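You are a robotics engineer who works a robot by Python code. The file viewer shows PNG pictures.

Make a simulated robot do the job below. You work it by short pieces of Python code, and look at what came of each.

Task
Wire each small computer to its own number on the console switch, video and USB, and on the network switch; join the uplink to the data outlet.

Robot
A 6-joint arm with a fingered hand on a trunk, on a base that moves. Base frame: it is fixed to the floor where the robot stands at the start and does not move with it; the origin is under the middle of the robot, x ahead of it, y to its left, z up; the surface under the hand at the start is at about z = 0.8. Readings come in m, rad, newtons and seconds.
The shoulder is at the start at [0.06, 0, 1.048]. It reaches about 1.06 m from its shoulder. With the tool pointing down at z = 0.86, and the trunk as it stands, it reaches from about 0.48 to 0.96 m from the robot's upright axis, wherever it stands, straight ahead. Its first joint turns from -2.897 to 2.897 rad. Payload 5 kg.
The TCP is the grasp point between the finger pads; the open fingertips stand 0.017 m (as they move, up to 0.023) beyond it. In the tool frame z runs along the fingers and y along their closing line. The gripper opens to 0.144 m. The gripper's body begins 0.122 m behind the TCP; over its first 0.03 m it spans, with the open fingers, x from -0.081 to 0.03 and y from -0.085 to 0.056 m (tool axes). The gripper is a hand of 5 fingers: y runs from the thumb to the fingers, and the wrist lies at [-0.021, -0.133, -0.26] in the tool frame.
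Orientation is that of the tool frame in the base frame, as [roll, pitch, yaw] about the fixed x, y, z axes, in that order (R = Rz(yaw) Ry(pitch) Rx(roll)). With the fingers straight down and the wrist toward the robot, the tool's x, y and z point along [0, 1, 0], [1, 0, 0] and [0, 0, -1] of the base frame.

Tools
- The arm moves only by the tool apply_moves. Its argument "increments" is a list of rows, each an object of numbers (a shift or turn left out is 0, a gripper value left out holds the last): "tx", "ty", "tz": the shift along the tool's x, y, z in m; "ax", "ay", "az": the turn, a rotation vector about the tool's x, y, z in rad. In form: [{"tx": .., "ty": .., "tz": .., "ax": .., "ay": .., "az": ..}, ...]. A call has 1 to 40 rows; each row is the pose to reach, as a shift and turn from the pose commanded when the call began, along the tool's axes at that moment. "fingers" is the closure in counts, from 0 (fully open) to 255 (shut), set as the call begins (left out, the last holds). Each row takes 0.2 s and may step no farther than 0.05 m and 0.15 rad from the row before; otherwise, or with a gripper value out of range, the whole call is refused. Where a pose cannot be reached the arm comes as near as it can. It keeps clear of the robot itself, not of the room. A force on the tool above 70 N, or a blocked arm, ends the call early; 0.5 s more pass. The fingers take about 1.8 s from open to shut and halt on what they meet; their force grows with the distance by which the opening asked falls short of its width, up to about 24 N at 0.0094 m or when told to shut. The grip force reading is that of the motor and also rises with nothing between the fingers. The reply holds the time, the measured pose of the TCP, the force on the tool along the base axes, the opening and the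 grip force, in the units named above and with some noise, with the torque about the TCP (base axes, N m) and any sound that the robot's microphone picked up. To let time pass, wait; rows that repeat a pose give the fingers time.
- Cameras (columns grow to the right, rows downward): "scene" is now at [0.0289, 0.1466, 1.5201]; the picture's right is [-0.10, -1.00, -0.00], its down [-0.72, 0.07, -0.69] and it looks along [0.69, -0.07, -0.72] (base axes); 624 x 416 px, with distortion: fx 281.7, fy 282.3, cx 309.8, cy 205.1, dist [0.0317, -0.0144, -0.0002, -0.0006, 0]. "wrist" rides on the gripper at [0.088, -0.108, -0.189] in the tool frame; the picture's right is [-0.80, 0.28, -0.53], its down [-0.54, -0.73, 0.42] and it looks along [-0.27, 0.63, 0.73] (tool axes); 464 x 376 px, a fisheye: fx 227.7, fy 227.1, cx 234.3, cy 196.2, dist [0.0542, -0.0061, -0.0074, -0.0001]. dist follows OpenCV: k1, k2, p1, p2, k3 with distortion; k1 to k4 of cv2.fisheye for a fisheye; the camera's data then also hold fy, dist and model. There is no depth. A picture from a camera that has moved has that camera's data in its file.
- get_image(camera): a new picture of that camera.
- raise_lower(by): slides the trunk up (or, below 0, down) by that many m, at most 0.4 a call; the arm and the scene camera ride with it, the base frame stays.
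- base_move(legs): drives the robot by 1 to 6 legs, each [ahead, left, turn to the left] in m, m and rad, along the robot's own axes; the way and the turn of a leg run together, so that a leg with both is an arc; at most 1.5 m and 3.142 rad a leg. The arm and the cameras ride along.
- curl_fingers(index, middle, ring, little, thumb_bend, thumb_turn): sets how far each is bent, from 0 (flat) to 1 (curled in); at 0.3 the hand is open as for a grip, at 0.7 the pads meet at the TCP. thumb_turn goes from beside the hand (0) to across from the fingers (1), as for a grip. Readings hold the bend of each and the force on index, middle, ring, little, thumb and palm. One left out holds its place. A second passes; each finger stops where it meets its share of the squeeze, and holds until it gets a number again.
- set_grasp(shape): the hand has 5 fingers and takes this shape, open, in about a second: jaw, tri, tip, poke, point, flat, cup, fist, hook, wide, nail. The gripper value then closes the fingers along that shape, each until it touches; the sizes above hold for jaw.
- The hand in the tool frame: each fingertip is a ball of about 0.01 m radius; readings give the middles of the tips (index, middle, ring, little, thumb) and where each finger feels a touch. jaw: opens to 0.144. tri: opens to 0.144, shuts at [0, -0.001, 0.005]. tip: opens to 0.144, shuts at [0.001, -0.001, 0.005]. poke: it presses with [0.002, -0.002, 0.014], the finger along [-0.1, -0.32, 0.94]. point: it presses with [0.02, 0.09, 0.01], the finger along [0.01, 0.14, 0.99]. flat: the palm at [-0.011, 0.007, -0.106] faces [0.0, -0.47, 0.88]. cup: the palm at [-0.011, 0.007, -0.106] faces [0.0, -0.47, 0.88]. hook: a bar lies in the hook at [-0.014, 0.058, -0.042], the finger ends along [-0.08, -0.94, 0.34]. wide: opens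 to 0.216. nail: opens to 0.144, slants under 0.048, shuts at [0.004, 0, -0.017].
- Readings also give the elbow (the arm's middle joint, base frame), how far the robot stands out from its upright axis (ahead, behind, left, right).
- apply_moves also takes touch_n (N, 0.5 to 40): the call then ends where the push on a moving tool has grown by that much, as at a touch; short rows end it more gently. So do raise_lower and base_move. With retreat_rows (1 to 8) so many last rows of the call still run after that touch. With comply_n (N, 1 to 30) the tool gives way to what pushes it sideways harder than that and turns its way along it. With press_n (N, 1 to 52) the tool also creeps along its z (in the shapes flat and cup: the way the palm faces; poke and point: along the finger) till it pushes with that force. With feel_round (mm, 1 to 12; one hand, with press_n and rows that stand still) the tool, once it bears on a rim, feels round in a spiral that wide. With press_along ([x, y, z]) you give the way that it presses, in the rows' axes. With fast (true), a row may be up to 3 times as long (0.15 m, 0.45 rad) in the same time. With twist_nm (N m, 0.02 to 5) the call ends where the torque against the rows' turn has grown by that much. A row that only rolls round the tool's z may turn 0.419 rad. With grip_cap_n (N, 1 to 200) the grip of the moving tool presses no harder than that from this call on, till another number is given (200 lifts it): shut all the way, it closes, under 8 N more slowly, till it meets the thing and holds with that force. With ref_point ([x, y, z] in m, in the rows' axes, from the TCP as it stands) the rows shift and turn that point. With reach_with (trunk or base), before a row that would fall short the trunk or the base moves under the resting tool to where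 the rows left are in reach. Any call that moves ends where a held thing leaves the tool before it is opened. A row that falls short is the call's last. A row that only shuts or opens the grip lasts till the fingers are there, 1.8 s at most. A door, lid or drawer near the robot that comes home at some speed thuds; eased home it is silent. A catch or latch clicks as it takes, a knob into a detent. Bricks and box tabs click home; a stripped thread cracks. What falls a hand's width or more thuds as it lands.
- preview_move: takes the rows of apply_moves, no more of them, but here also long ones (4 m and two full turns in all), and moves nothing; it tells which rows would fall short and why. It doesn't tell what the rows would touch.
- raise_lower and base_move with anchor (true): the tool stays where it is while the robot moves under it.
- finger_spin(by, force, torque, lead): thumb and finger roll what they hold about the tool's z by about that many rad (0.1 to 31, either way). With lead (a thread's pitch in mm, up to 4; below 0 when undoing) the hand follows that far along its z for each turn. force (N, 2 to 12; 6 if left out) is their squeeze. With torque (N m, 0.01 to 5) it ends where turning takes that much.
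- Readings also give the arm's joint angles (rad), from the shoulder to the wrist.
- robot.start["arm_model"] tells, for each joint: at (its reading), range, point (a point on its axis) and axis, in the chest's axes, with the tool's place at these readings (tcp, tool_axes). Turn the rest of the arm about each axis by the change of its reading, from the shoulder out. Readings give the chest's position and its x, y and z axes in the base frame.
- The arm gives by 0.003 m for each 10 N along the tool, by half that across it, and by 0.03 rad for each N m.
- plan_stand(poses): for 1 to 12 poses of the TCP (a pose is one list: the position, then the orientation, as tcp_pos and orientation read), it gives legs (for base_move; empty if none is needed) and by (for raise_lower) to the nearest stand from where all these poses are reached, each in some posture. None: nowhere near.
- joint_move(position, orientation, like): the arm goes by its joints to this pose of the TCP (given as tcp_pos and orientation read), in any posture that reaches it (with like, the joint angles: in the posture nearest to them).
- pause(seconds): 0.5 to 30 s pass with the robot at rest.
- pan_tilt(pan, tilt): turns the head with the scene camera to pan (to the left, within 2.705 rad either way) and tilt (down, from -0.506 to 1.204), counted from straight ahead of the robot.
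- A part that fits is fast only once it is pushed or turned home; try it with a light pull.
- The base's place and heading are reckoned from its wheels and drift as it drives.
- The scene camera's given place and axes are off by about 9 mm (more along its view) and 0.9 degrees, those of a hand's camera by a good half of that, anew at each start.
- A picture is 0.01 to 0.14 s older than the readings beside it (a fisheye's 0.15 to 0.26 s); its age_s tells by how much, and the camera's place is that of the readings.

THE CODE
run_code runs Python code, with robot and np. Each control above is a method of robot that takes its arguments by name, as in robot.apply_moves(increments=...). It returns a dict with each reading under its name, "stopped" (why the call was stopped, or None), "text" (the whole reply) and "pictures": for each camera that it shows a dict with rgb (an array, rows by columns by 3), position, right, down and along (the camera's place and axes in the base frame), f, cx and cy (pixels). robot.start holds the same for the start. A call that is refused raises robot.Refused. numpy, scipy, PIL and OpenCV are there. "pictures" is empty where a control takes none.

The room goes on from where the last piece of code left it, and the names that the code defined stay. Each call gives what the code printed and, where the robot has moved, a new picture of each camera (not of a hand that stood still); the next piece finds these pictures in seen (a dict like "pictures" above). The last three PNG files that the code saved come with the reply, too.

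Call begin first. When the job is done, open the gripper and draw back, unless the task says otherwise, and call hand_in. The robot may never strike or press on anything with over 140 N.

Request:
begin()

```text
The code runs in /workdir/runs/start0.
time: 0.0
tcp_pos: [0.4072, -0.3102, 1.0733]
orientation: [-3.14, 0.0, 1.572]
force: [-0.9, 0.5, 0.5]
torque: [-0.02, -0.02, -0.02]
width: 0.1435
finger_force: 0.0
shape: jaw
bend: [0.3, 0.3, 0.3, 0.3, 0.3, 0.97]
finger forces: [0.0, 0.0, 0.0, 0.0, 0.1, 0.0]
fingertips: [[0.0092, 0.0807, 0.0049], [-0.0162, 0.0825, 0.0061], [-0.0389, 0.0829, 0.0], [-0.0612, 0.0797, -0.0264], [-0.0009, -0.0825, 0.0028]]
joint angles: [0.997, -0.145, 0.0, 1.977, 0.304, 1.199, -1.585]
elbow: [0.052, 0.01, 1.4039]
trunk travel left (down, up): [-0.457, 0.133]
robot x, y, heading: [-0.0005, 0.0009, 0.001]
stands out: [0.515, 0.319, 0.319, 0.399]
chest position: [0.0008, -0.0008, 1.0465]
chest axes: [[1.0, 0.0, -0.0002], [0.0, 1.0, 0.0003], [0.0002, -0.0003, 1.0]]
head pan, tilt: [-0.098, 0.808]
at 0 s; pictures: scene, wrist
```

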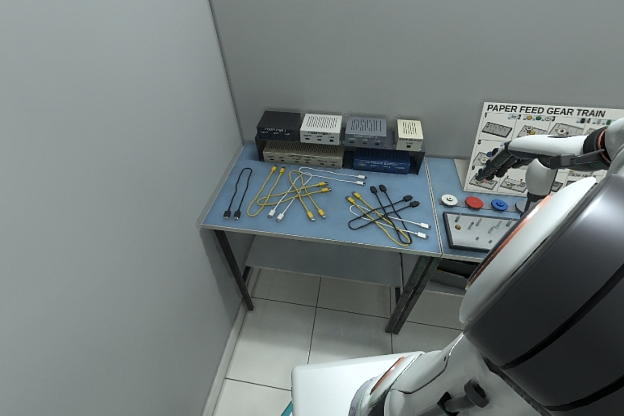

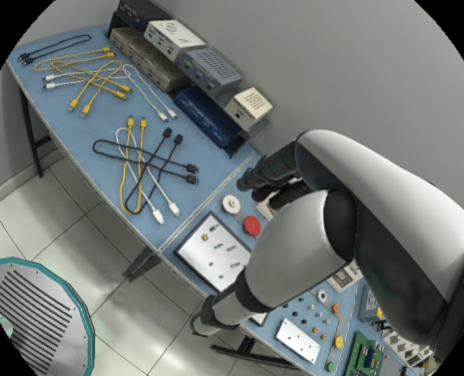

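```python
import numpy as np, cv2, time
from PIL import Image
print({k:v for k,v in robot.start.items() if k not in ('pictures','text')})
for k,p in robot.start['pictures'].items():
    print(k,{a:(b if a!='rgb' else b.shape) for a,b in p.items()})
def crop(p,x0,y0,x1,y1,s,name):
    im=p['rgb'] if isinstance(p,dict) else p
    c=im[y0:y1,x0:x1]
    c=cv2.resize(c,None,fx=s,fy=s,interpolation=cv2.INTER_CUBIC)
    Image.fromarray(c).save(name)
crop(robot.start['pictures']['scene'],190,90,450,270,5,'a.png')
crop(robot.start['pictures']['wrist'],0,0,290,240,4,'b.png')
```

```text
{'stopped': None, 'time': 0.0, 'tcp_pos': [0.4072, -0.3102, 1.0733], 'orientation': [-3.14, 0.0, 1.572], 'force': [-0.9, 0.5, 0.5], 'torque': [-0.02, -0.02, -0.02], 'width': 0.1435, 'finger_force': 0.0, 'shape': 'jaw', 'bend': [0.3, 0.3, 0.3, 0.3, 0.3, 0.97], 'finger forces': [0.0, 0.0, 0.0, 0.0, 0.1, 0.0], 'fingertips': [[0.0092, 0.0807, 0.0049], [-0.0162, 0.0825, 0.0061], [-0.0389, 0.0829, 0.0], [-0.0612, 0.0797, -0.0264], [-0.0009, -0.0825, 0.0028]], 'joint angles': [0.997, -0.145, 0.0, 1.977, 0.304, 1.199, -1.585], 'elbow': [0.052, 0.01, 1.4039], 'trunk travel left (down, up)': [-0.457, 0.133], 'robot x, y, heading': [-0.0005, 0.0009, 0.001], 'stands out': [0.515, 0.319, 0.319, 0.399], 'chest position': [0.0008, -0.0008, 1.0465], 'chest axes': [[1.0, 0.0, -0.0002], [0.0, 1.0, 0.0003], [0.0002, -0.0003, 1.0]], 'head pan, tilt': [-0.098, 0.808], 'arm_model': {'at': [0.99623, -0.14486, 0.0, 1.97763, 0.30439, 1.19834, -1.58493], 'range': [[-2.86234, 2.86234], [-1.46608, 2.05949], [0.0, 0.0], [0.03491, 2.56563], [-2.86234, 2.86234], [-2.86234, 2.86234], [-3.00197, 3.00197]], 'point': [[0.0598, 0.0003, -0.1714], [0.0598, 0.0003, 0.0003], [0.0514, 0.0132, 0.1053], [0.053, 0.0108, 0.3559], [0.1274, -0.1042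, 0.3598], [0.2739, -0.3304, 0.2876], [0.316, -0.3305, 0.2317]], 'axis': [[0.0002, -0.0003, -1.0], [0.8394, 0.5435, 0.0], [0.0, 0.0, 0.0], [0.8394, 0.5435, 0.0], [0.525, -0.8109, -0.2587], [0.9925, -0.0129, 0.1212], [0.6015, -0.0008, -0.7989]], 'slides': [False, False, False, False, False, False, False], 'tcp': [0.4071, -0.3093, 0.0273], 'tool_axes': [[0.0007, 1.0, -0.0004], [1.0, -0.0007, -0.0004], [-0.0004, -0.0004, -1.0]]}}
scene {'position': array([0.0289, 0.1466, 1.5201]), 'right': array([-9.810e-02, -9.952e-01, -3.000e-04]), 'down': array([-0.7198,  0.0712, -0.6906]), 'along': array([ 0.6872, -0.0676, -0.7233]), 'f': 281.7, 'cx': 309.8, 'cy': 205.1, 'fy': 282.3, 'dist': array([ 0.0317, -0.0144, -0.0002, -0.0006,  0.    ]), 'model': 'radial', 'age_s': 0.026, 'rgb': (416, 624, 3)}
wrist {'position': array([ 0.3004, -0.2221,  1.2637]), 'right': array([ 0.2848, -0.7967,  0.5331]), 'down': array([-0.7272, -0.5419, -0.4213]), 'along': array([ 0.6245, -0.2677, -0.7337]), 'f': 227.7, 'cx': 234.3, 'cy': 196.2, 'fy': 227.1, 'dist': array([ 0.0542, -0.0061, -0.0074, -0.0001]), 'model': 'fisheye', 'age_s': 0.211, 'rgb': (376, 464, 3)}
at 0 s; pictures: a.png, b.png
```

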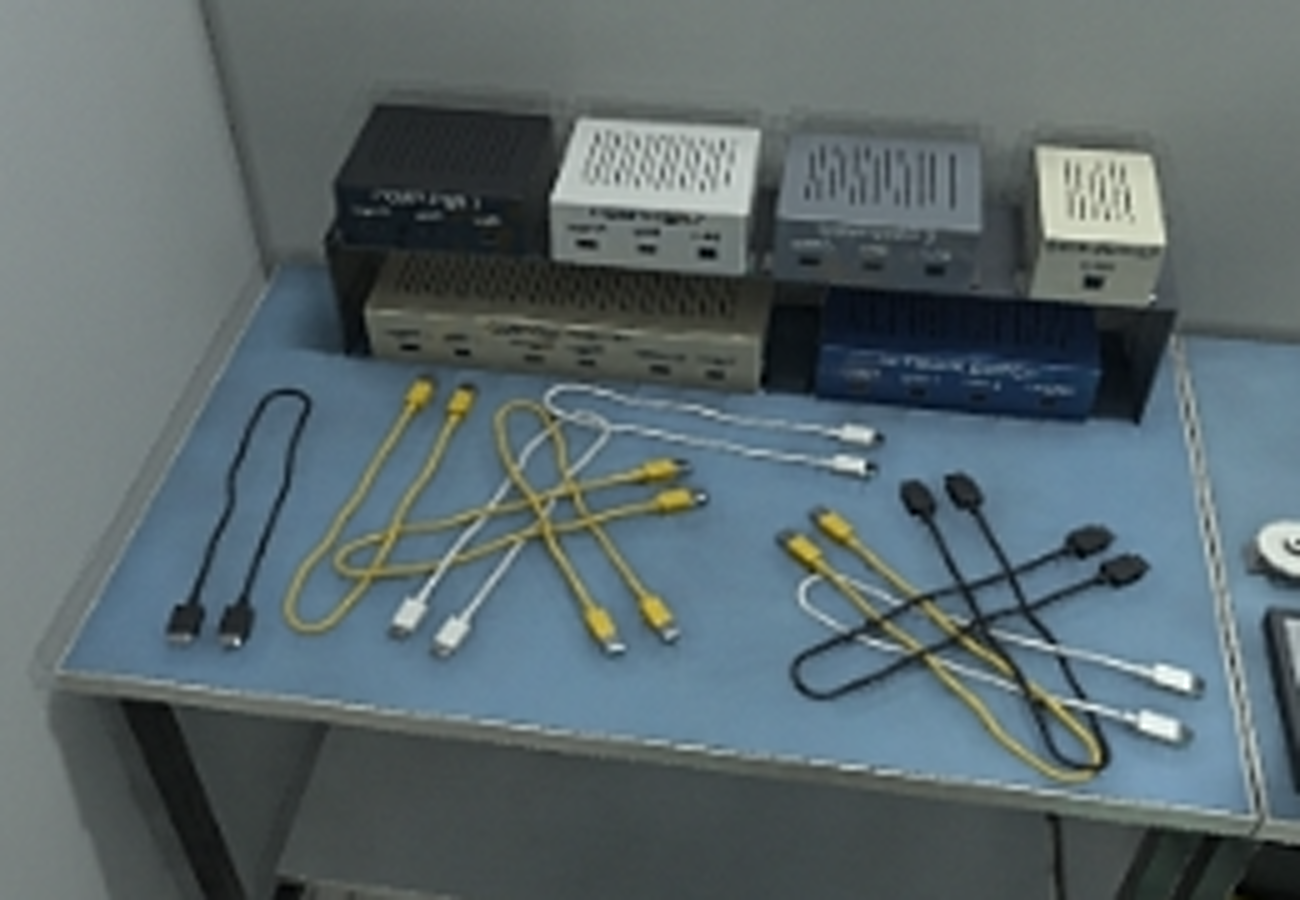

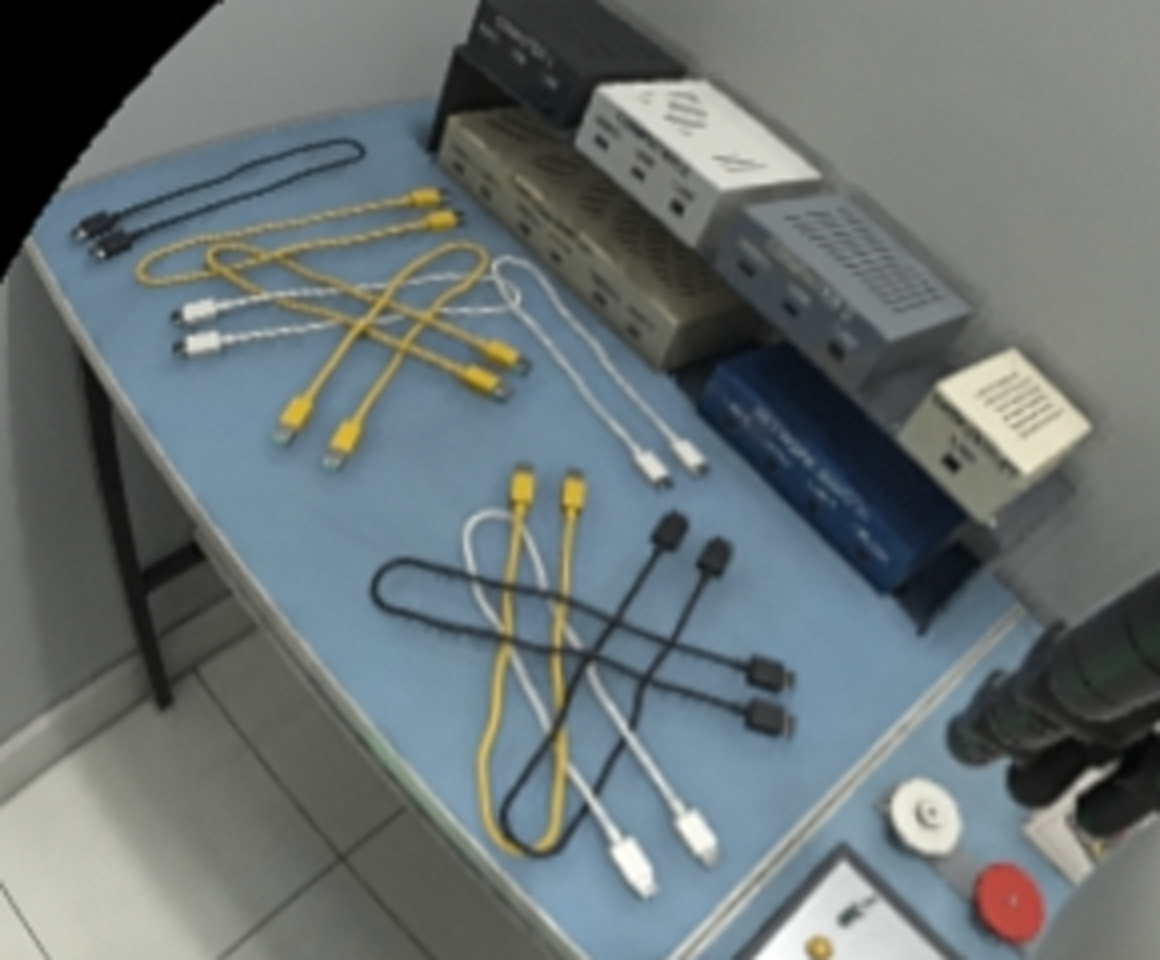

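```python
from scipy.spatial.transform import Rotation as Rot
from scipy.optimize import least_squares
np.set_printoptions(precision=4,suppress=True,linewidth=160)
A=np.array
def Rm(o): return Rot.from_euler('xyz',o).as_matrix()
def eul(R): return Rot.from_matrix(R).as_euler('xyz')
def camR(p): return np.stack([p['right'],p['down'],p['along']],1)
def Kmat(p): return A([[p['f'],0,p['cx']],[0,p['fy'],p['cy']],[0,0,1.]])
def projc(p,Xc):
    Xc=np.atleast_2d(Xc).astype(float)
    d=p['dist']
    if p['model']=='fisheye':
        r=np.hypot(Xc[:,0],Xc[:,1])+1e-12; th=np.arctan2(r,Xc[:,2])
        td=th*(1+d[0]*th**2+d[1]*th**4+d[2]*th**6+d[3]*th**8)
        x=Xc[:,0]/r*td;y=Xc[:,1]/r*td
    else:
        a=Xc[:,0]/Xc[:,2];b=Xc[:,1]/Xc[:,2];r2=a*a+b*b
        k=1+d[0]*r2+d[1]*r2**2+d[4]*r2**3
        x=a*k+2*d[2]*a*b+d[3]*(r2+2*a*a);y=b*k+d[2]*(r2+2*b*b)+2*d[3]*a*b
    return np.stack([p['f']*x+p['cx'],p['fy']*y+p['cy']],1)
def proj(p,X):
    X=np.atleast_2d(X)
    return projc(p,(X-p['position'])@camR(p))
def rayc(p,uv):
    uv=np.atleast_2d(uv).astype(float)
    if p['model']=='fisheye':
        x=(uv[:,0]-p['cx'])/p['f'];y=(uv[:,1]-p['cy'])/p['fy'];td=np.hypot(x,y)+1e-12;th=td.copy();d=p['dist']
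        for i in range(20): th=td/(1+d[0]*th**2+d[1]*th**4+d[2]*th**6+d[3]*th**8)
        return np.stack([x/td*np.sin(th),y/td*np.sin(th),np.cos(th)],1)
    n=cv2.undistortPoints(uv.reshape(-1,1,2),Kmat(p),p['dist']).reshape(-1,2)
    v=np.c_[n,np.ones(len(n))];return v/np.linalg.norm(v,axis=1)[:,None]
def ray(p,uv): return rayc(p,uv)@camR(p).T
def onplane(p,uv,val,ax=2):
    r=ray(p,uv);t=(val-p['position'][ax])/r[:,ax]
    return p['position']+r*t[:,None]
def tri(obs):
    M=np.zeros((3,3));b=np.zeros(3)
    for p,uv in obs:
        r=ray(p,uv)[0];P=np.eye(3)-np.outer(r,r);M+=P;b+=P@p['position']
    X=np.linalg.solve(M,b)
    return X,[float(np.linalg.norm(proj(p,X)[0]-uv)) for p,uv in obs]
S0=robot.start['pictures']['scene'];W0=robot.start['pictures']['wrist']
def s0(u,v): return A([190+(u+.5)/5-.5,90+(v+.5)/5-.5])
def w0(u,v): return A([(u+.5)/4-.5,(v+.5)/4-.5])
for n,a,b in [('pc2 lan',(708,253),(678,207)),('pc2 vid',(587,244),(601,143)),('outlet',(1093,281),(952,461)),('kvm6',(714,374),(633,330)),('kvm1',(409,347),(459,165)),('ylw',(600,625),(297,411)),('wht',(1160,727),(631,866)),('blk',(185,618),(93,224)),('pc3lan',(935,269),(838,350))]:
    print(n,tri([(S0,s0(*a)),(W0,w0(*b))]))
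for n,a in [('FL',(55,675)),('FR',(1255,820)),('BL',(275,265)),('BR',(1180,335))]:
    print(n,onplane(S0,s0(*a),0.8))
```

```text
pc2 lan (array([ 0.8682, -0.0115,  0.9523]), [1.6451379164744826, 2.058620178889209])
pc2 vid (array([0.8897, 0.0723, 0.9513]), [1.5907972274525444, 1.9288994307297844])
outlet (array([ 0.8022, -0.2667,  0.9543]), [2.149162852627473, 2.7855999721570446])
kvm6 (array([ 0.8602, -0.0213,  0.8499]), [1.6757832305555695, 2.095554471127359])
kvm1 (array([0.9206, 0.2083, 0.849 ]), [1.1240337674127387, 1.2857334089759205])
ylw (array([0.6298, 0.0873, 0.8373]), [1.3046180049493517, 1.7278676951503908])
wht (array([ 0.5051, -0.2366,  0.8486]), [2.0850738691931228, 2.9272914392377682])
blk (array([0.6623, 0.3545, 0.8361]), [1.5777480801570265, 1.7987362189345306])
pc3lan (array([ 0.8311, -0.165 ,  0.9525]), [1.9036296265655603, 2.4607535037021138])
FL [[0.6601 0.4466 0.8   ]]
FR [[ 0.4731 -0.294   0.8   ]]
BL [[1.1246 0.331  0.8   ]]
BR [[ 0.9448 -0.4325  0.8   ]]
at 0 s; pictures: none, as the robot has not moved
```

```python
AM=robot.start['arm_model']
JI=[0,1,3,4,5,6]
AX=A(AM['axis'],float);PT=A(AM['point'],float);Q0=A(AM['at']);QR=A(AM['range'])
for i in JI: AX[i]/=np.linalg.norm(AX[i])
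TC0=A(AM['tcp']);TR0=Rot.from_matrix(A(AM['tool_axes']).T).as_matrix()
def rod(a,t):
    K=A([[0,-a[2],a[1]],[a[2],0,-a[0]],[-a[1],a[0],0]]);return np.eye(3)+np.sin(t)*K+(1-np.cos(t))*K@K
def fk_c(q):
    R=np.eye(3);t=np.zeros(3);pts=[];axs=[]
    for i in JI:
        pts.append(R@PT[i]+t);axs.append(R@AX[i])
        Ri=rod(AX[i],q[i]-Q0[i]);t=R@(PT[i]-Ri@PT[i])+t;R=R@Ri
    return R@TC0+t,R@TR0,A(pts),A(axs)
LAST=robot.start
def chest(): return A(LAST['chest position']),A(LAST['chest axes']).T
def fk(q,ch=None):
    c,Rc=ch or chest();p,R,pts,axs=fk_c(q)
    return Rc@p+c,Rc@R,pts@Rc.T+c,axs@Rc.T
def ik(p,R,q0,ch=None,it=60):
    q=A(q0,float).copy()
    for k in range(it):
        pp,RR,pts,axs=fk(q,ch)
        e=np.r_[p-pp,0.3*Rot.from_matrix(R@RR.T).as_rotvec()]
        if np.linalg.norm(e)<1e-5: break
        J=np.r_[np.cross(axs,pp-pts).T,0.3*axs.T]
        dq=J.T@np.linalg.solve(J@J.T+1e-4*np.eye(6),e)
        m=np.abs(dq).max()
        if m>0.4:dq*=0.4/m
        q[JI]+=dq;q=np.clip(q,QR[:,0],QR[:,1])
    return q,np.linalg.norm(e)
def ikall(p,R,ch=None,n=30):
    sols=[];rs=np.random.RandomState(0)
    for k in range(n):
        q,e=ik(p,R,QR[:,0]+rs.rand(7)*(QR[:,1]-QR[:,0]),ch)
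        if e<1e-3 and not any(np.abs(q-s).max()<0.05 for s in sols): sols.append(q)
    return sols
print(fk(LAST['joint angles']))
ims=[]
for pan,tilt in [(0.9,0.7),(-0.9,0.5),(0.0,0.2)]:
    r=robot.pan_tilt(pan=pan,tilt=tilt)
    g=robot.get_image(camera='scene')
    ims.append(g['pictures']['scene']['rgb'])
print(r['text']);print(g['text'])
r=robot.pan_tilt(pan=-0.15,tilt=0.75)
Image.fromarray(np.vstack(ims)).save('a.png')
```

```text
(array([ 0.4077, -0.3104,  1.0739]), array([[ 0.0012,  1.    , -0.0005],
       [ 1.    , -0.0012, -0.0003],
       [-0.0003, -0.0005, -1.    ]]), array([[ 0.0606, -0.0004,  0.8751],
       [ 0.0606, -0.0005,  1.0468],
       [ 0.0539,  0.0099,  1.4024],
       [ 0.1282, -0.1051,  1.4063],
       [ 0.2745, -0.3315,  1.3343],
       [ 0.3166, -0.3316,  1.2784]]), array([[-0.    , -0.    , -1.    ],
       [ 0.8398,  0.5429, -0.    ],
       [ 0.8398,  0.5429, -0.    ],
       [ 0.5244, -0.8113, -0.2583],
       [ 0.9925, -0.0135,  0.1211],
       [ 0.6014, -0.0011, -0.7989]]))
time: 5.5
tcp_pos: [0.4072, -0.3102, 1.0733]
orientation: [-3.14, 0.0, 1.572]
force: [-0.6, -1.2, 0.4]
torque: [0.01, -0.01, -0.03]
width: 0.1435
finger_force: 0.2
shape: jaw
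bend: [0.3, 0.3, 0.3, 0.3, 0.3, 0.97]
finger forces: [0.0, 0.0, 0.0, 0.0, 0.0, 0.0]
fingertips: [[0.0092, 0.0807, 0.0049], [-0.0162, 0.0825, 0.0061], [-0.0389, 0.0829, 0.0], [-0.0612, 0.0797, -0.0264], [-0.0009, -0.0825, 0.0028]]
joint angles: [0.997, -0.145, 0.0, 1.977, 0.304, 1.199, -1.585]
elbow: [0.052, 0.01, 1.4039]
trunk travel left (down, up): [-0.457, 0.133]
robot x, y, heading: [-0.0005, 0.0009, 0.001]
stands out: [0.515, 0.319, 0.319, 0.399]
chest position: [0.0008, -0.0008, 1.0465]
chest axes: [[1.0, 0.0, -0.0002], [0.0, 1.0, 0.0003], [0.0002, -0.0003, 1.0]]
head pan, tilt: [0.0, 0.199]
taken
at 7 s; pictures: scene, wrist, a.png
```

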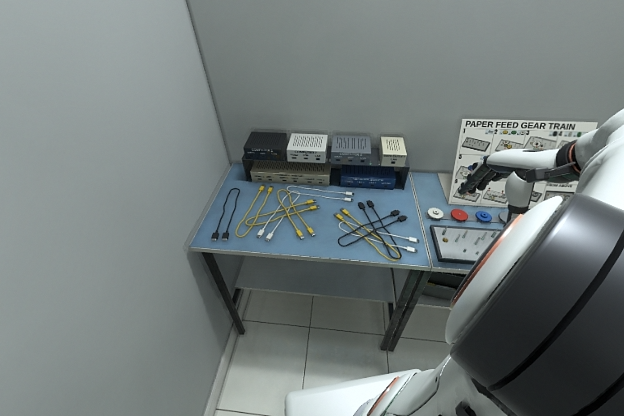

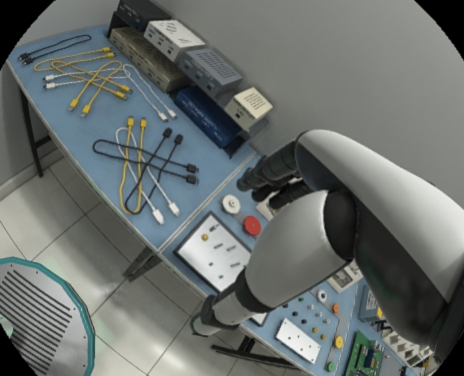

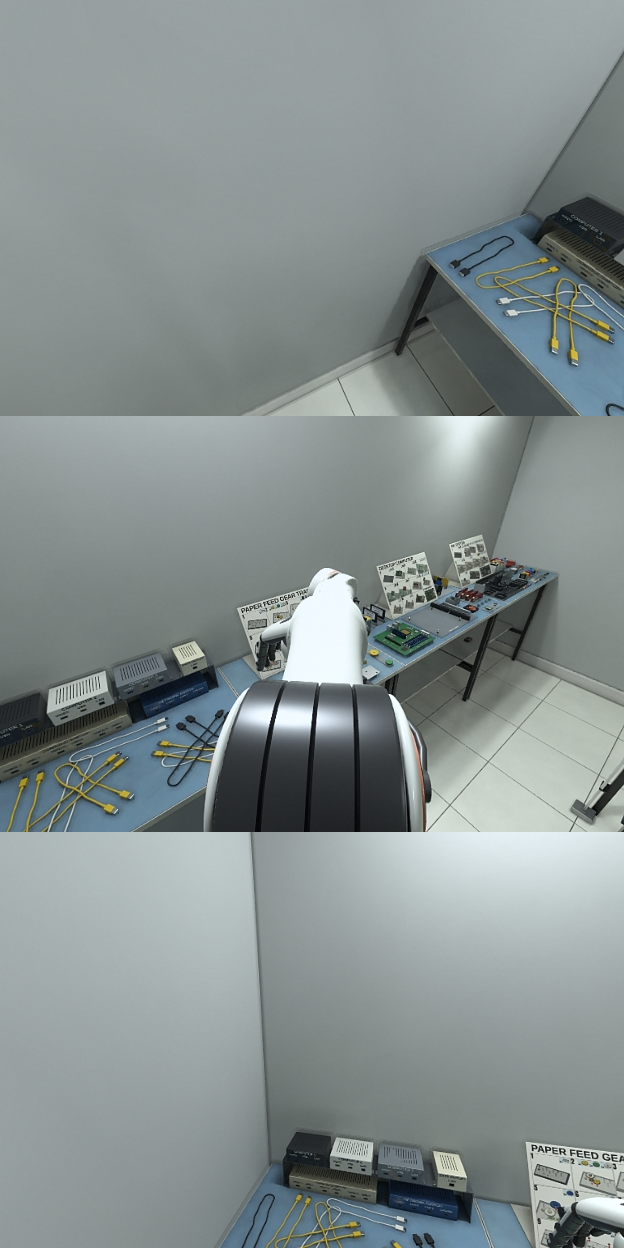

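```python
PSI=np.radians(-14.2)
def RB(): return rod(A([0,0,1.]),PSI)
def B(u,v,z): return RB()@A([u,v,z])
def toB(X): return np.asarray(X)@RB()
def toolR(head,tilt,s):
    # head: plug heading in bench frame (deg), tilt deg, s=+1 x forward
    h=PSI+np.radians(head);t=np.radians(tilt);d=A([np.cos(h),np.sin(h),0]);Z=A([0,0,1.])
    z=np.sin(t)*d-np.cos(t)*Z;x=s*(np.cos(t)*d+np.sin(t)*Z);return np.stack([x,np.cross(z,x),z],1)
def upd(r):
    global LAST
    if 'tcp_pos' in r: LAST=r
    return r
def pose(r=None):
    r=r or LAST;return A(r['tcp_pos']),Rm(r['orientation'])
for sh in ['tri','tip','nail']:
    r=upd(robot.set_grasp(shape=sh));print(sh,r['fingertips'],r['bend'],r['width'])
    ims=[robot.get_image(camera='wrist')['pictures']['wrist']['rgb']]
    for f in (200,230,255):
        r=upd(robot.apply_moves(increments=[{}]*3,fingers=f));print('  ',f,r['fingertips'],r['width'],r['finger_force'],r['time'])
    ims.append(robot.get_image(camera='wrist')['pictures']['wrist']['rgb'])
    Image.fromarray(cv2.resize(np.hstack(ims),None,fx=1.5,fy=1.5,interpolation=cv2.INTER_CUBIC)).save(sh+'.png')
print(r['pictures'].keys())
for s in (1,-1):
  for tilt in (0,30,50):
    for v,z in [(0.44,0.95),(0.43,0.85),(-0.06,0.95)]:
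        sols=ikall(B(0.81,v,z),toolR(0,tilt,s))
        print(s,tilt,v,z,[np.round(q[JI],2).tolist() for q in sols])
```

```text
tri [[0.0116, 0.0811, 0.0052], [-0.0134, 0.0824, 0.006], [-0.0357, -0.0093, -0.0751], [-0.0525, -0.0128, -0.0818], [-0.0009, -0.0825, 0.0028]] [0.31, 0.3, 0.94, 0.94, 0.31, 0.97] 0.1424
   200 [[0.0118, 0.026, 0.0065], [-0.0127, 0.0267, 0.0059], [-0.0355, -0.0097, -0.0786], [-0.0509, -0.0125, -0.0882], [-0.0004, -0.0255, 0.0043]] 0.0325 0.2 10.4
   230 [[0.0116, 0.0173, 0.0055], [-0.0119, 0.0174, 0.0063], [-0.0351, -0.0098, -0.079], [-0.0523, -0.0119, -0.0867], [-0.0002, -0.018, 0.0044]] 0.0147 0.0 12.0
   255 [[0.013, 0.0045, 0.005], [-0.0141, 0.0044, 0.0033], [-0.0357, -0.0092, -0.0845], [-0.0502, -0.011, -0.0931], [-0.0005, -0.0044, 0.0031]] 0.0002 23.9 13.5
tip [[0.0017, 0.0772, 0.0058], [-0.0118, -0.0061, -0.0658], [-0.0361, -0.0104, -0.0805], [-0.0525, -0.0107, -0.0899], [0.0004, -0.0795, 0.0037]] [0.32, 0.93, 0.96, 0.97, 0.26, 1.0] 0.1361
   200 [[-0.0005, 0.0253, 0.0052], [-0.0132, -0.0063, -0.0667], [-0.0347, -0.0112, -0.0789], [-0.0516, -0.0106, -0.0882], [-0.0002, -0.026, 0.0049]] 0.0306 0.0 17.1
   230 [[0.001, 0.017, 0.0063], [-0.0118, -0.0055, -0.0664], [-0.0352, -0.0096, -0.0784], [-0.0523, -0.011, -0.0871], [-0.0008, -0.0185, 0.0034]] 0.0128 0.1 18.9
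   255 [[0.0039, 0.0076, 0.0056], [-0.0119, -0.0045, -0.0767], [-0.0355, -0.009, -0.0867], [-0.0512, -0.0089, -0.0948], [-0.0001, -0.0062, 0.0043]] 0.0 23.7 20.4
nail [[-0.0006, 0.0762, 0.0053], [-0.0112, -0.0055, -0.0675], [-0.0345, -0.01, -0.0794], [-0.0519, -0.0107, -0.0924], [0.0002, -0.0752, 0.0048]] [0.33, 0.93, 0.96, 0.98, 0.3, 0.97] 0.133
   200 [[0.003, 0.0262, -0.0158], [-0.013, -0.0061, -0.0668], [-0.0349, -0.0095, -0.078], [-0.0514, -0.012, -0.0864], [0.0032, -0.0262, -0.0186]] 0.0307 0.0 24.2
   230 [[0.0044, 0.0176, -0.0154], [-0.0125, -0.0058, -0.067], [-0.0349, -0.0095, -0.078], [-0.0512, -0.0119, -0.0869], [0.0031, -0.0175, -0.0185]] 0.0151 0.0 25.8
   255 [[0.0055, 0.0063, -0.0162], [-0.0122, -0.0058, -0.0764], [-0.0351, -0.0099, -0.0885], [-0.0509, -0.0102, -0.0956], [0.0028, -0.0077, -0.0192]] 0.0002 24.7 27.5
dict_keys([])
1 0 0.44 0.95 []
1 0 0.43 0.85 []
1 0 -0.06 0.95 [[0.17, 1.01, 0.64, -1.25, 1.89, 1.07]]
1 30 0.44 0.95 []
1 30 0.43 0.85 []
1 30 -0.06 0.95 [[0.15, 0.57, 1.49, -1.24, 1.05, 2.12], [0.15, 0.57, 1.49, 2.47, -1.05, -0.46]]
1 50 0.44 0.95 []
1 50 0.43 0.85 []
1 50 -0.06 0.95 [[0.14, 0.5, 1.78, -1.74, 0.85, 2.94], [0.14, 0.5, 1.78, 1.85, -0.85, 0.24]]
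-1 0 0.44 0.95 []
-1 0 0.43 0.85 []
-1 0 -0.06 0.95 []
-1 30 0.44 0.95 [[-0.18, 0.87, 0.94, 0.41, 0.82, -1.89], [-0.18, 0.87, 0.94, -2.3, -0.82, 1.68]]
-1 30 0.43 0.85 [[-0.17, 0.95, 1.06, 0.63, 0.66, -2.07], [-0.17, 0.95, 1.05, -2.17, -0.66, 1.41]]
-1 30 -0.06 0.95 [[0.56, 0.75, 1.14, 0.48, 1.37, -2.78], [0.56, 0.75, 1.14, -1.89, -1.37, 1.14]]
-1 50 0.44 0.95 [[-0.23, 0.7, 1.37, -1.74, -0.31, 0.64], [-0.23, 0.7, 1.37, 1.25, 0.31, -2.65]]
-1 50 0.43 0.85 [[-0.22, 0.83, 1.42, -1.11, -0.33, -0.01], [-0.22, 0.82, 1.42, 1.87, 0.33, 2.97]]
-1 50 -0.06 0.95 [[0.6, 0.6, 1.52, 0.96, 1.11, 2.98], [0.6, 0.6, 1.52, -1.57, -1.11, 0.44]]
at 28 s; pictures: scene, wrist, tri.png, tip.png, nail.png
```

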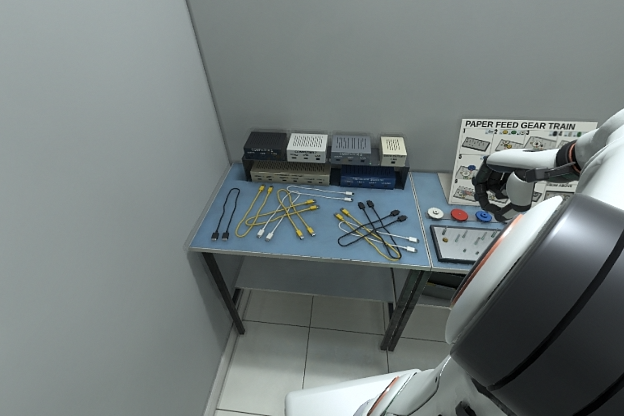

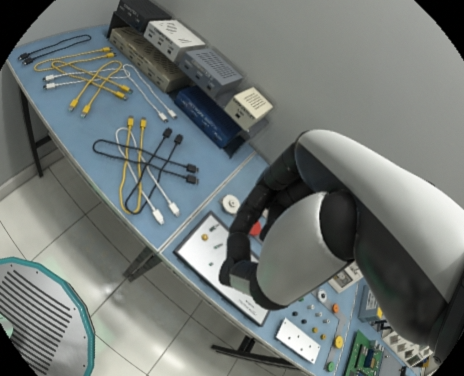

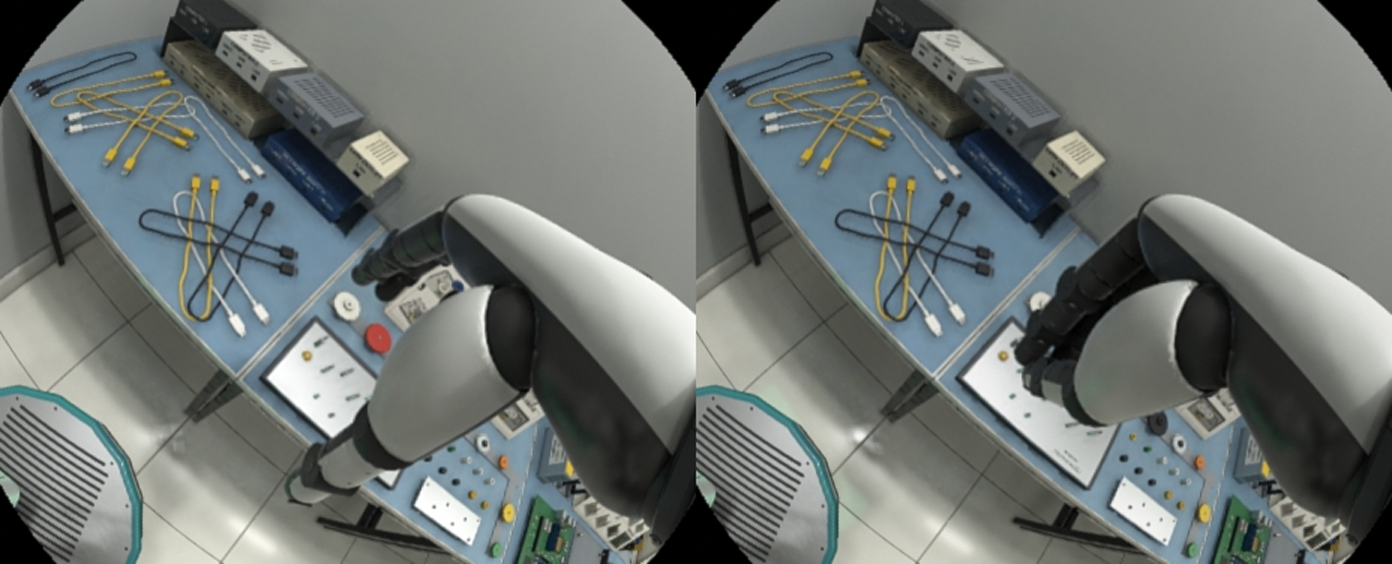

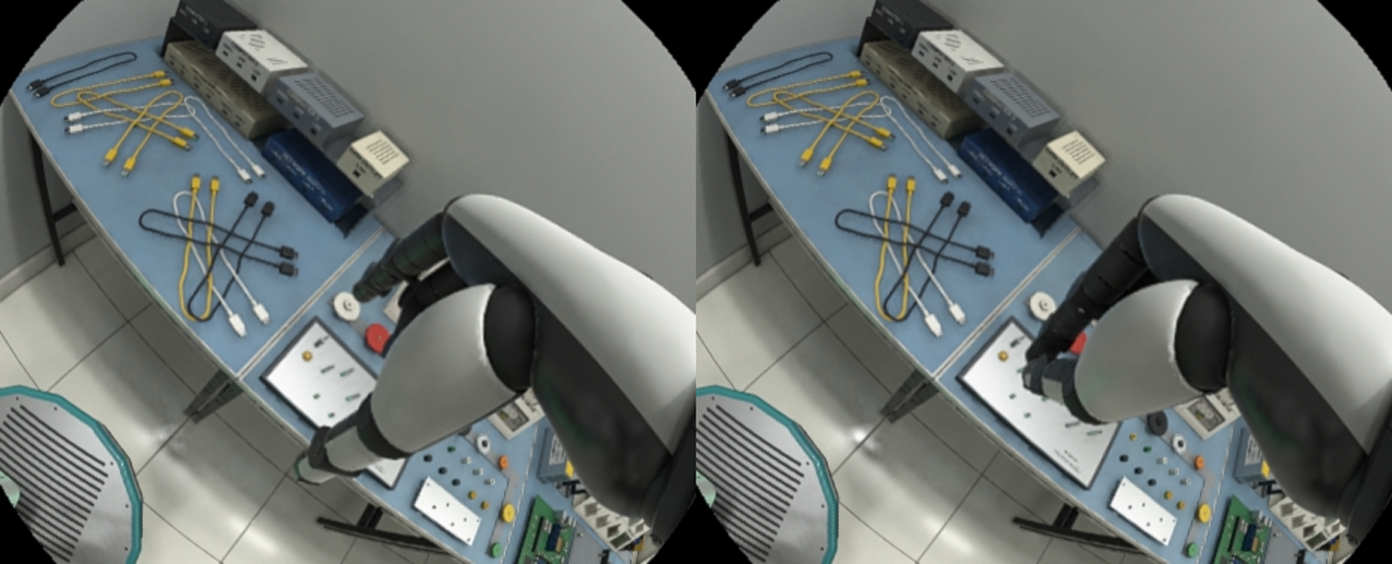

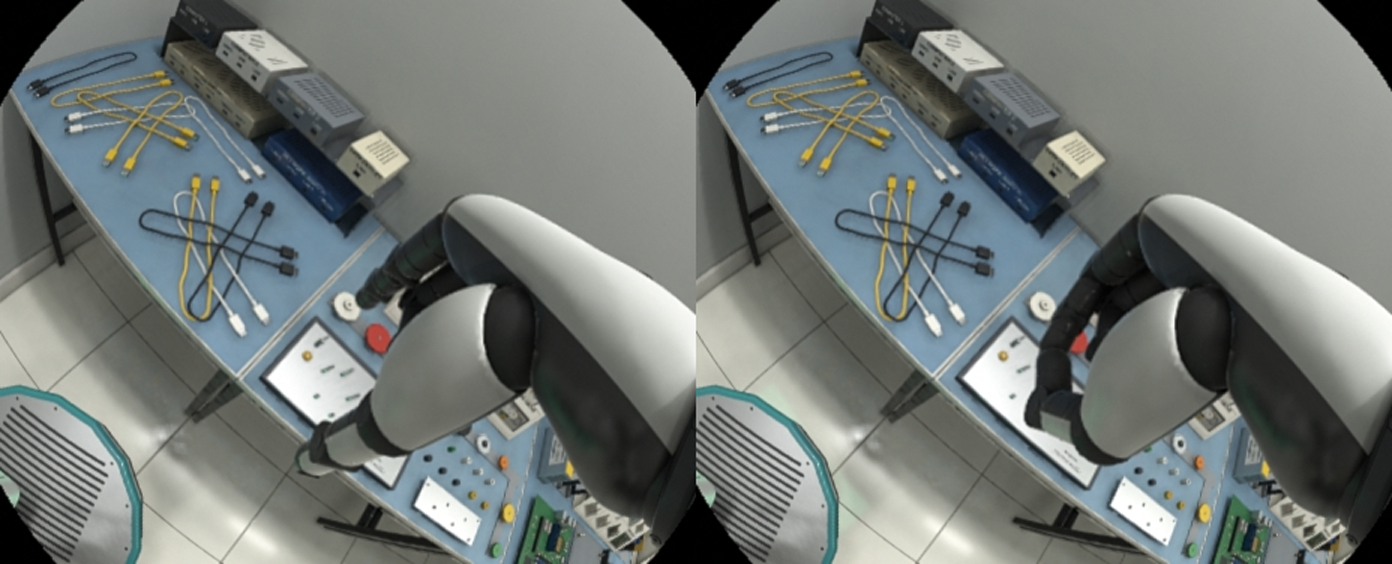

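```python
r=upd(robot.set_grasp(shape='tip'))
import itertools
def fast_ok(p,R,ch):
    seeds=[[0.1,0.5,0,1.5,-1.2,1.0,2.1],[0.1,0.5,0,1.5,2.4,-1.0,-0.4],[0.1,0.7,0,1.1,0.5,1.2,-2.5],[0.1,0.7,0,1.1,-1.9,-1.3,1.1],[0,0.3,0,1.8,0.3,1.2,-1.5],[0,0.3,0,1.8,0,2.2,1],[0,0.3,0,1.8,0,-2.2,-1]]
    for s in seeds:
        q,e=ik(p,R,s,ch,it=30)
        if e<1e-3: return q
    return None
P0=[(185,618,180),(235,622,180),(420,392,-10),(460,400,-10),(410,615,160),(452,633,160),(600,625,205),(655,610,205),(660,470,-60),(680,500,-60),(858,433,-90),(850,465,-90),(803,548,45),(833,525,45),(915,497,20),(962,490,20),(1088,541,-60),(1122,572,-60),(1172,678,-100),(1160,727,-100)]
PL=[(toB(onplane(S0,s0(a,b),0.835)[0]),h) for a,b,h in P0]
for p,h in PL: print(p,h)
t0=time.time()
for bu,bv,cz in [(0.0,0.15,1.05),(0.08,0.18,1.05),(0.08,0.18,1.15),(0.14,0.18,1.1)]:
    ch=(B(bu,bv,cz),RB())
    for tilt in (25,45):
        a=''.join('1' if fast_ok(B(0.82,v,z),toolR(0,tilt,1),ch) is not None else '0' for v in (0.39,0.2,-0.06) for z in (0.85,0.95))
        b=''.join('1' if fast_ok(B(*p),toolR(h,tilt,1),ch) is not None else '0' for p,h in PL[::2])
        print(bu,bv,cz,tilt,a,b)
print(time.time()-t0)
```

```text
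[0.5623 0.5098 0.835 ] 180
[0.5638 0.4766 0.835 ] 180
[0.8124 0.4135 0.835 ] -10
[0.8076 0.3811 0.835 ] -10
[0.5866 0.3655 0.835 ] 160
[0.5754 0.3349 0.835 ] 160
[0.5965 0.2411 0.835 ] 205
[0.6149 0.2073 0.835 ] 205
[0.7515 0.2205 0.835 ] -60
[0.7221 0.2027 0.835 ] -60
[0.814  0.0797 0.835 ] -90
[0.7773 0.0846 0.835 ] -90
[0.687 0.114 0.835] 45
[0.7127 0.0945 0.835 ] 45
[0.7499 0.038  0.835 ] 20
[0.7622 0.0049 0.835 ] 20
[ 0.7228 -0.079   0.835 ] -60
[ 0.6959 -0.099   0.835 ] -60
[ 0.606  -0.1203  0.835 ] -100
[ 0.5653 -0.1082  0.835 ] -100
0.0 0.15 1.05 25 111111 1011001111
0.0 0.15 1.05 45 111111 1110001111
0.08 0.18 1.05 25 111111 1111101111
0.08 0.18 1.05 45 111111 1111101111
0.08 0.18 1.15 25 111111 1111101111
0.08 0.18 1.15 45 111111 1111101110
0.14 0.18 1.1 25 111111 1111111111
0.14 0.18 1.1 45 111111 1111010110
2.1825337409973145
at 28 s; pictures: scene, wrist
```

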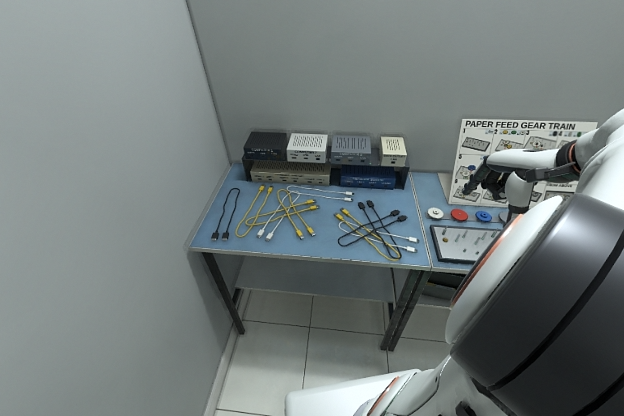

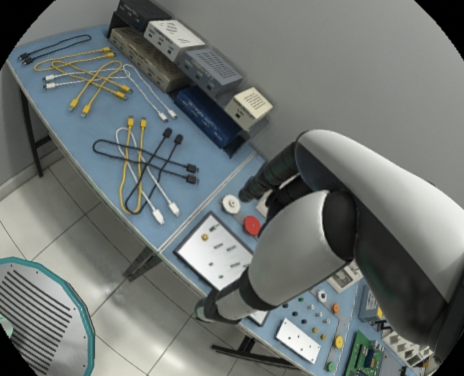

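```python
t=B(0.12,0.16,0)
r=upd(robot.base_move(legs=[[0,0,float(PSI)],[0.12,0.16,0]]))
print(r['text'])
r=upd(robot.pan_tilt(pan=-0.1,tilt=0.85))
```

```text
time: 33.0
tcp_pos: [0.4757, -0.2759, 1.0751]
orientation: [-3.14, -0.001, 1.318]
force: [-0.5, 0.0, -0.2]
torque: [0.0, -0.02, 0.04]
width: 0.1349
finger_force: 0.0
shape: tip
bend: [0.31, 0.93, 0.95, 0.96, 0.33, 0.97]
finger forces: [0.0, 0.0, 0.1, 0.0, 0.0, 0.0]
fingertips: [[0.0001, 0.0774, 0.0046], [-0.0115, -0.0046, -0.067], [-0.0344, -0.0096, -0.0785], [-0.0514, -0.0126, -0.0877], [0.0006, -0.083, 0.0027]]
joint angles: [0.997, -0.145, 0.0, 1.977, 0.304, 1.197, -1.585]
elbow: [0.2135, 0.1226, 1.4068]
trunk travel left (down, up): [-0.457, 0.133]
robot x, y, heading: [0.1597, 0.1247, -0.253]
stands out: [0.498, 0.319, 0.319, 0.399]
chest position: [0.1589, 0.1255, 1.048]
chest axes: [[0.9682, -0.25, 0.0], [0.25, 0.9682, 0.0007], [-0.0002, -0.0006, 1.0]]
head pan, tilt: [-0.152, 0.75]
at 34 s; pictures: scene, wrist
```

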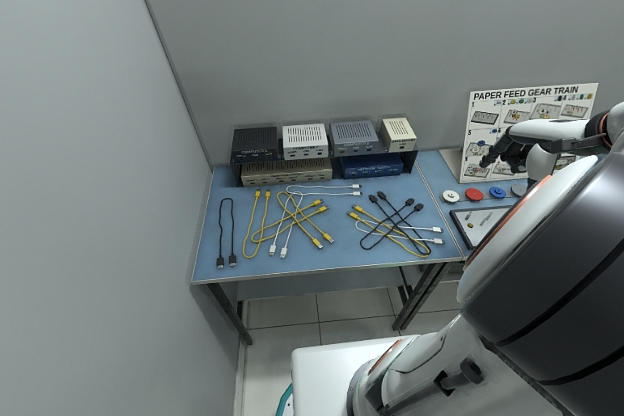

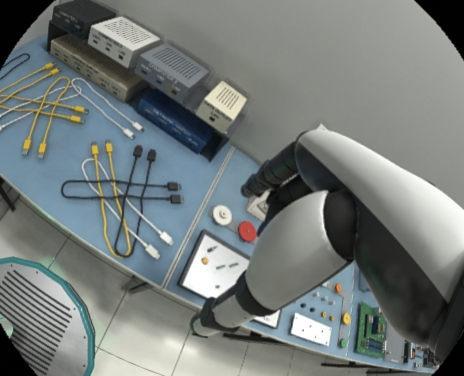

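```python
from scipy.spatial.transform import Slerp
import pickle
ENV=dict(zt=0.83,uf=0.50,ur=0.843,zr=1.0,vl=0.585,ub=0.97)
CAMT=A([0.088,-0.108,-0.189])
HS=[((0,0,0.004),0.012),((0,0.02,0.004),0.012),((0,-0.02,0.004),0.012),((0,0.04,-0.04),0.014),((0,-0.045,-0.04),0.016),((0.005,0.035,-0.09),0.02),((-0.06,0.025,-0.10),0.022),((0.005,-0.06,-0.09),0.025),((-0.055,-0.01,-0.14),0.03),((0,-0.01,-0.14),0.034),((-0.02,-0.06,-0.17),0.05),(tuple(CAMT),0.03)]
HP=A([h[0] for h in HS]);HR=A([h[1] for h in HS])
def envd(P):
    P=np.atleast_2d(P);u,v,z=toB(P).T
    def box(lo,hi):
        d=np.maximum(A(lo)-np.c_[u,v,z],np.c_[u,v,z]-A(hi));return np.linalg.norm(np.maximum(d,0),axis=1)+np.minimum(d.max(1),0)
    return np.stack([box([ENV['uf'],-3,0],[2,1,ENV['zt']]),box([ENV['ur'],-0.14,0],[2,0.49,ENV['zr']]),ENV['vl']-v,ENV['ub']-u,box([0.76,-1,0],[2,-0.25,1.12])],1)
ENVN=['table','rack','lwall','bwall','sign']
def clear(q,ch=None,skiptips=False):
    p,R,pts,axs=fk(q,ch)
    P=list(p+HP@R.T);Rr=list(HR)
    if skiptips:P=P[3:];Rr=Rr[3:]
    P+= [pts[5],pts[4],pts[4]*0.7+pts[3]*0.3,(pts[4]+pts[3])/2,pts[3],pts[2]];Rr+=[0.05,0.05,0.05,0.055,0.065,0.09]
    D=envd(A(P))-A(Rr)[:,None];i,j=np.unravel_index(D.argmin(),D.shape)
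    return D.min(),ENVN[j],int(i)
def interp(p0,R0,p1,R1,ds=0.04,da=0.12,nmin=1):
    rv=Rot.from_matrix(R0.T@R1).as_rotvec()
    n=max(nmin,int(np.ceil(max(np.linalg.norm(p1-p0)/ds,np.linalg.norm(rv)/da))))
    return [(p0+(p1-p0)*k/n,R0@Rot.from_rotvec(rv*k/n).as_matrix()) for k in range(1,n+1)]
def simpath(ps,q=None,skiptips=True):
    q=A(LAST['joint angles']) if q is None else q;worst=(9,);mj=0
    for k,(p,R) in enumerate(ps):
        q2,e=ik(p,R,q)
        if e>2e-3: return False,q,('ikfail',k,len(ps),np.round(q2,2).tolist()),mj
        mj=max(mj,np.abs(q2-q).max());q=q2
        c=clear(q,skiptips=skiptips)
        if c[0]<worst[0]:worst=c
    return True,q,worst,mj
def rows_of(ps,p0,R0):
    out=[]
    for p,R in ps:
        t=R0.T@(p-p0);a=Rot.from_matrix(R0.T@R).as_rotvec()
        out.append(dict(zip(['tx','ty','tz','ax','ay','az'],map(float,np.r_[t,a]))))
    return out
def short(r):
    p,R=pose(r)
    return 'B%s F%s w%.4f ff%.1f st=%s %s'%(toB(p),np.round(toB(A(r['force'])),1),r['width'],r['finger_force'],r['stopped'],r.get('sound',''))
def runpath(ps,**kw):
    i=0
    while i<len(ps):
        p0,R0=pose()
        r=upd(robot.apply_moves(increments=rows_of(ps[i:i+40],p0,R0),**kw));i+=40
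        if r['stopped']: print('STOP',r['stopped']);break
    return r
def go(p,R=None,ds=0.04,da=0.12,minclear=0.004,force=False,via=(),**kw):
    p0,R0=pose();R=R0 if R is None else R
    ps=[]
    for pp,RR in list(via)+[(p,R)]:
        ps+=interp(p0,R0,A(pp),RR,ds,da);p0,R0=A(pp),RR
    ok,q,w,mj=simpath(ps)
    if not force and (not ok or w[0]<minclear or mj>0.8): raise RuntimeError('path %s %s %.2f'%(ok,w,mj))
    r=runpath(ps,**kw)
    pp,RR=pose()
    e=np.linalg.norm(pp-p);ea=np.linalg.norm(Rot.from_matrix(RR.T@R).as_rotvec())
    if (e>0.004 or ea>0.03) and not r['stopped']: print('off by',round(e,4),round(ea,3),r['text'][:300])
    return r
SHOTS=[]
def shot(cam='wrist',wait=0.0):
    if wait: upd(robot.pause(seconds=max(0.5,wait)))
    g=robot.get_image(camera=cam);p=dict(g['pictures'][cam]);p['tcp'],p['R']=pose();p['q']=LAST['joint angles'];p['cam']=cam;p['id']=len(SHOTS)
    SHOTS.append(p);return p
def up(im,s): return cv2.resize(im,None,fx=s,fy=s,interpolation=cv2.INTER_CUBIC)
def save(im,name): Image.fromarray(np.ascontiguousarray(im)).save(name)
Rn=RB()@A([[0,1,0],[1,0,0],[0,0,-1.]])
r=go(B(0.62,-0.02,1.0),Rn);print(short(r))
r=go(B(0.70,-0.10,0.92),Rn);print(short(r));p1=shot(wait=0.5)
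r=go(B(0.70,0.07,0.92),Rn);print(short(r));p2=shot(wait=0.5)
r=go(B(0.70,0.24,0.92),Rn);print(short(r));p3=shot(wait=0.5)
for p,n in zip((p1,p2,p3),'abc'): save(up(p['rgb'],3),n+'.png')
```

```text
B[ 0.6189 -0.0207  0.9989] F[0.8 0.2 0.1] w0.1349 ff0.0 st=None 
B[ 0.7016 -0.1022  0.9218] F[ 0.5 -0.1  0.1] w0.1349 ff0.1 st=None 
off by 0.0043 0.006 time: 42.4
tcp_pos: [0.6986, -0.1009, 0.9212]
orientation: [3.136, 0.0, 1.325]
force: [-0.7, -0.5, 0.0]
torque: [0.02, 0.0, 0.01]
width: 0.1349
finger_force: 0.1
shape: tip
bend: [0.31, 0.93, 0.95, 0.96, 0.33, 0.97]
finger forces: [0.0, 0.0, 0.1, 0.1, 0.0, 0.1]
fingertips: [[0.0001, 0.0774, 0.0046],
B[0.702  0.0736 0.9212] F[-0.6 -0.7  0. ] w0.1349 ff0.1 st=None 
B[0.6997 0.2393 0.9167] F[ 0.8  0.  -0.6] w0.1349 ff0.0 st=None
at 45 s; pictures: scene, wrist, a.png, b.png, c.png
```

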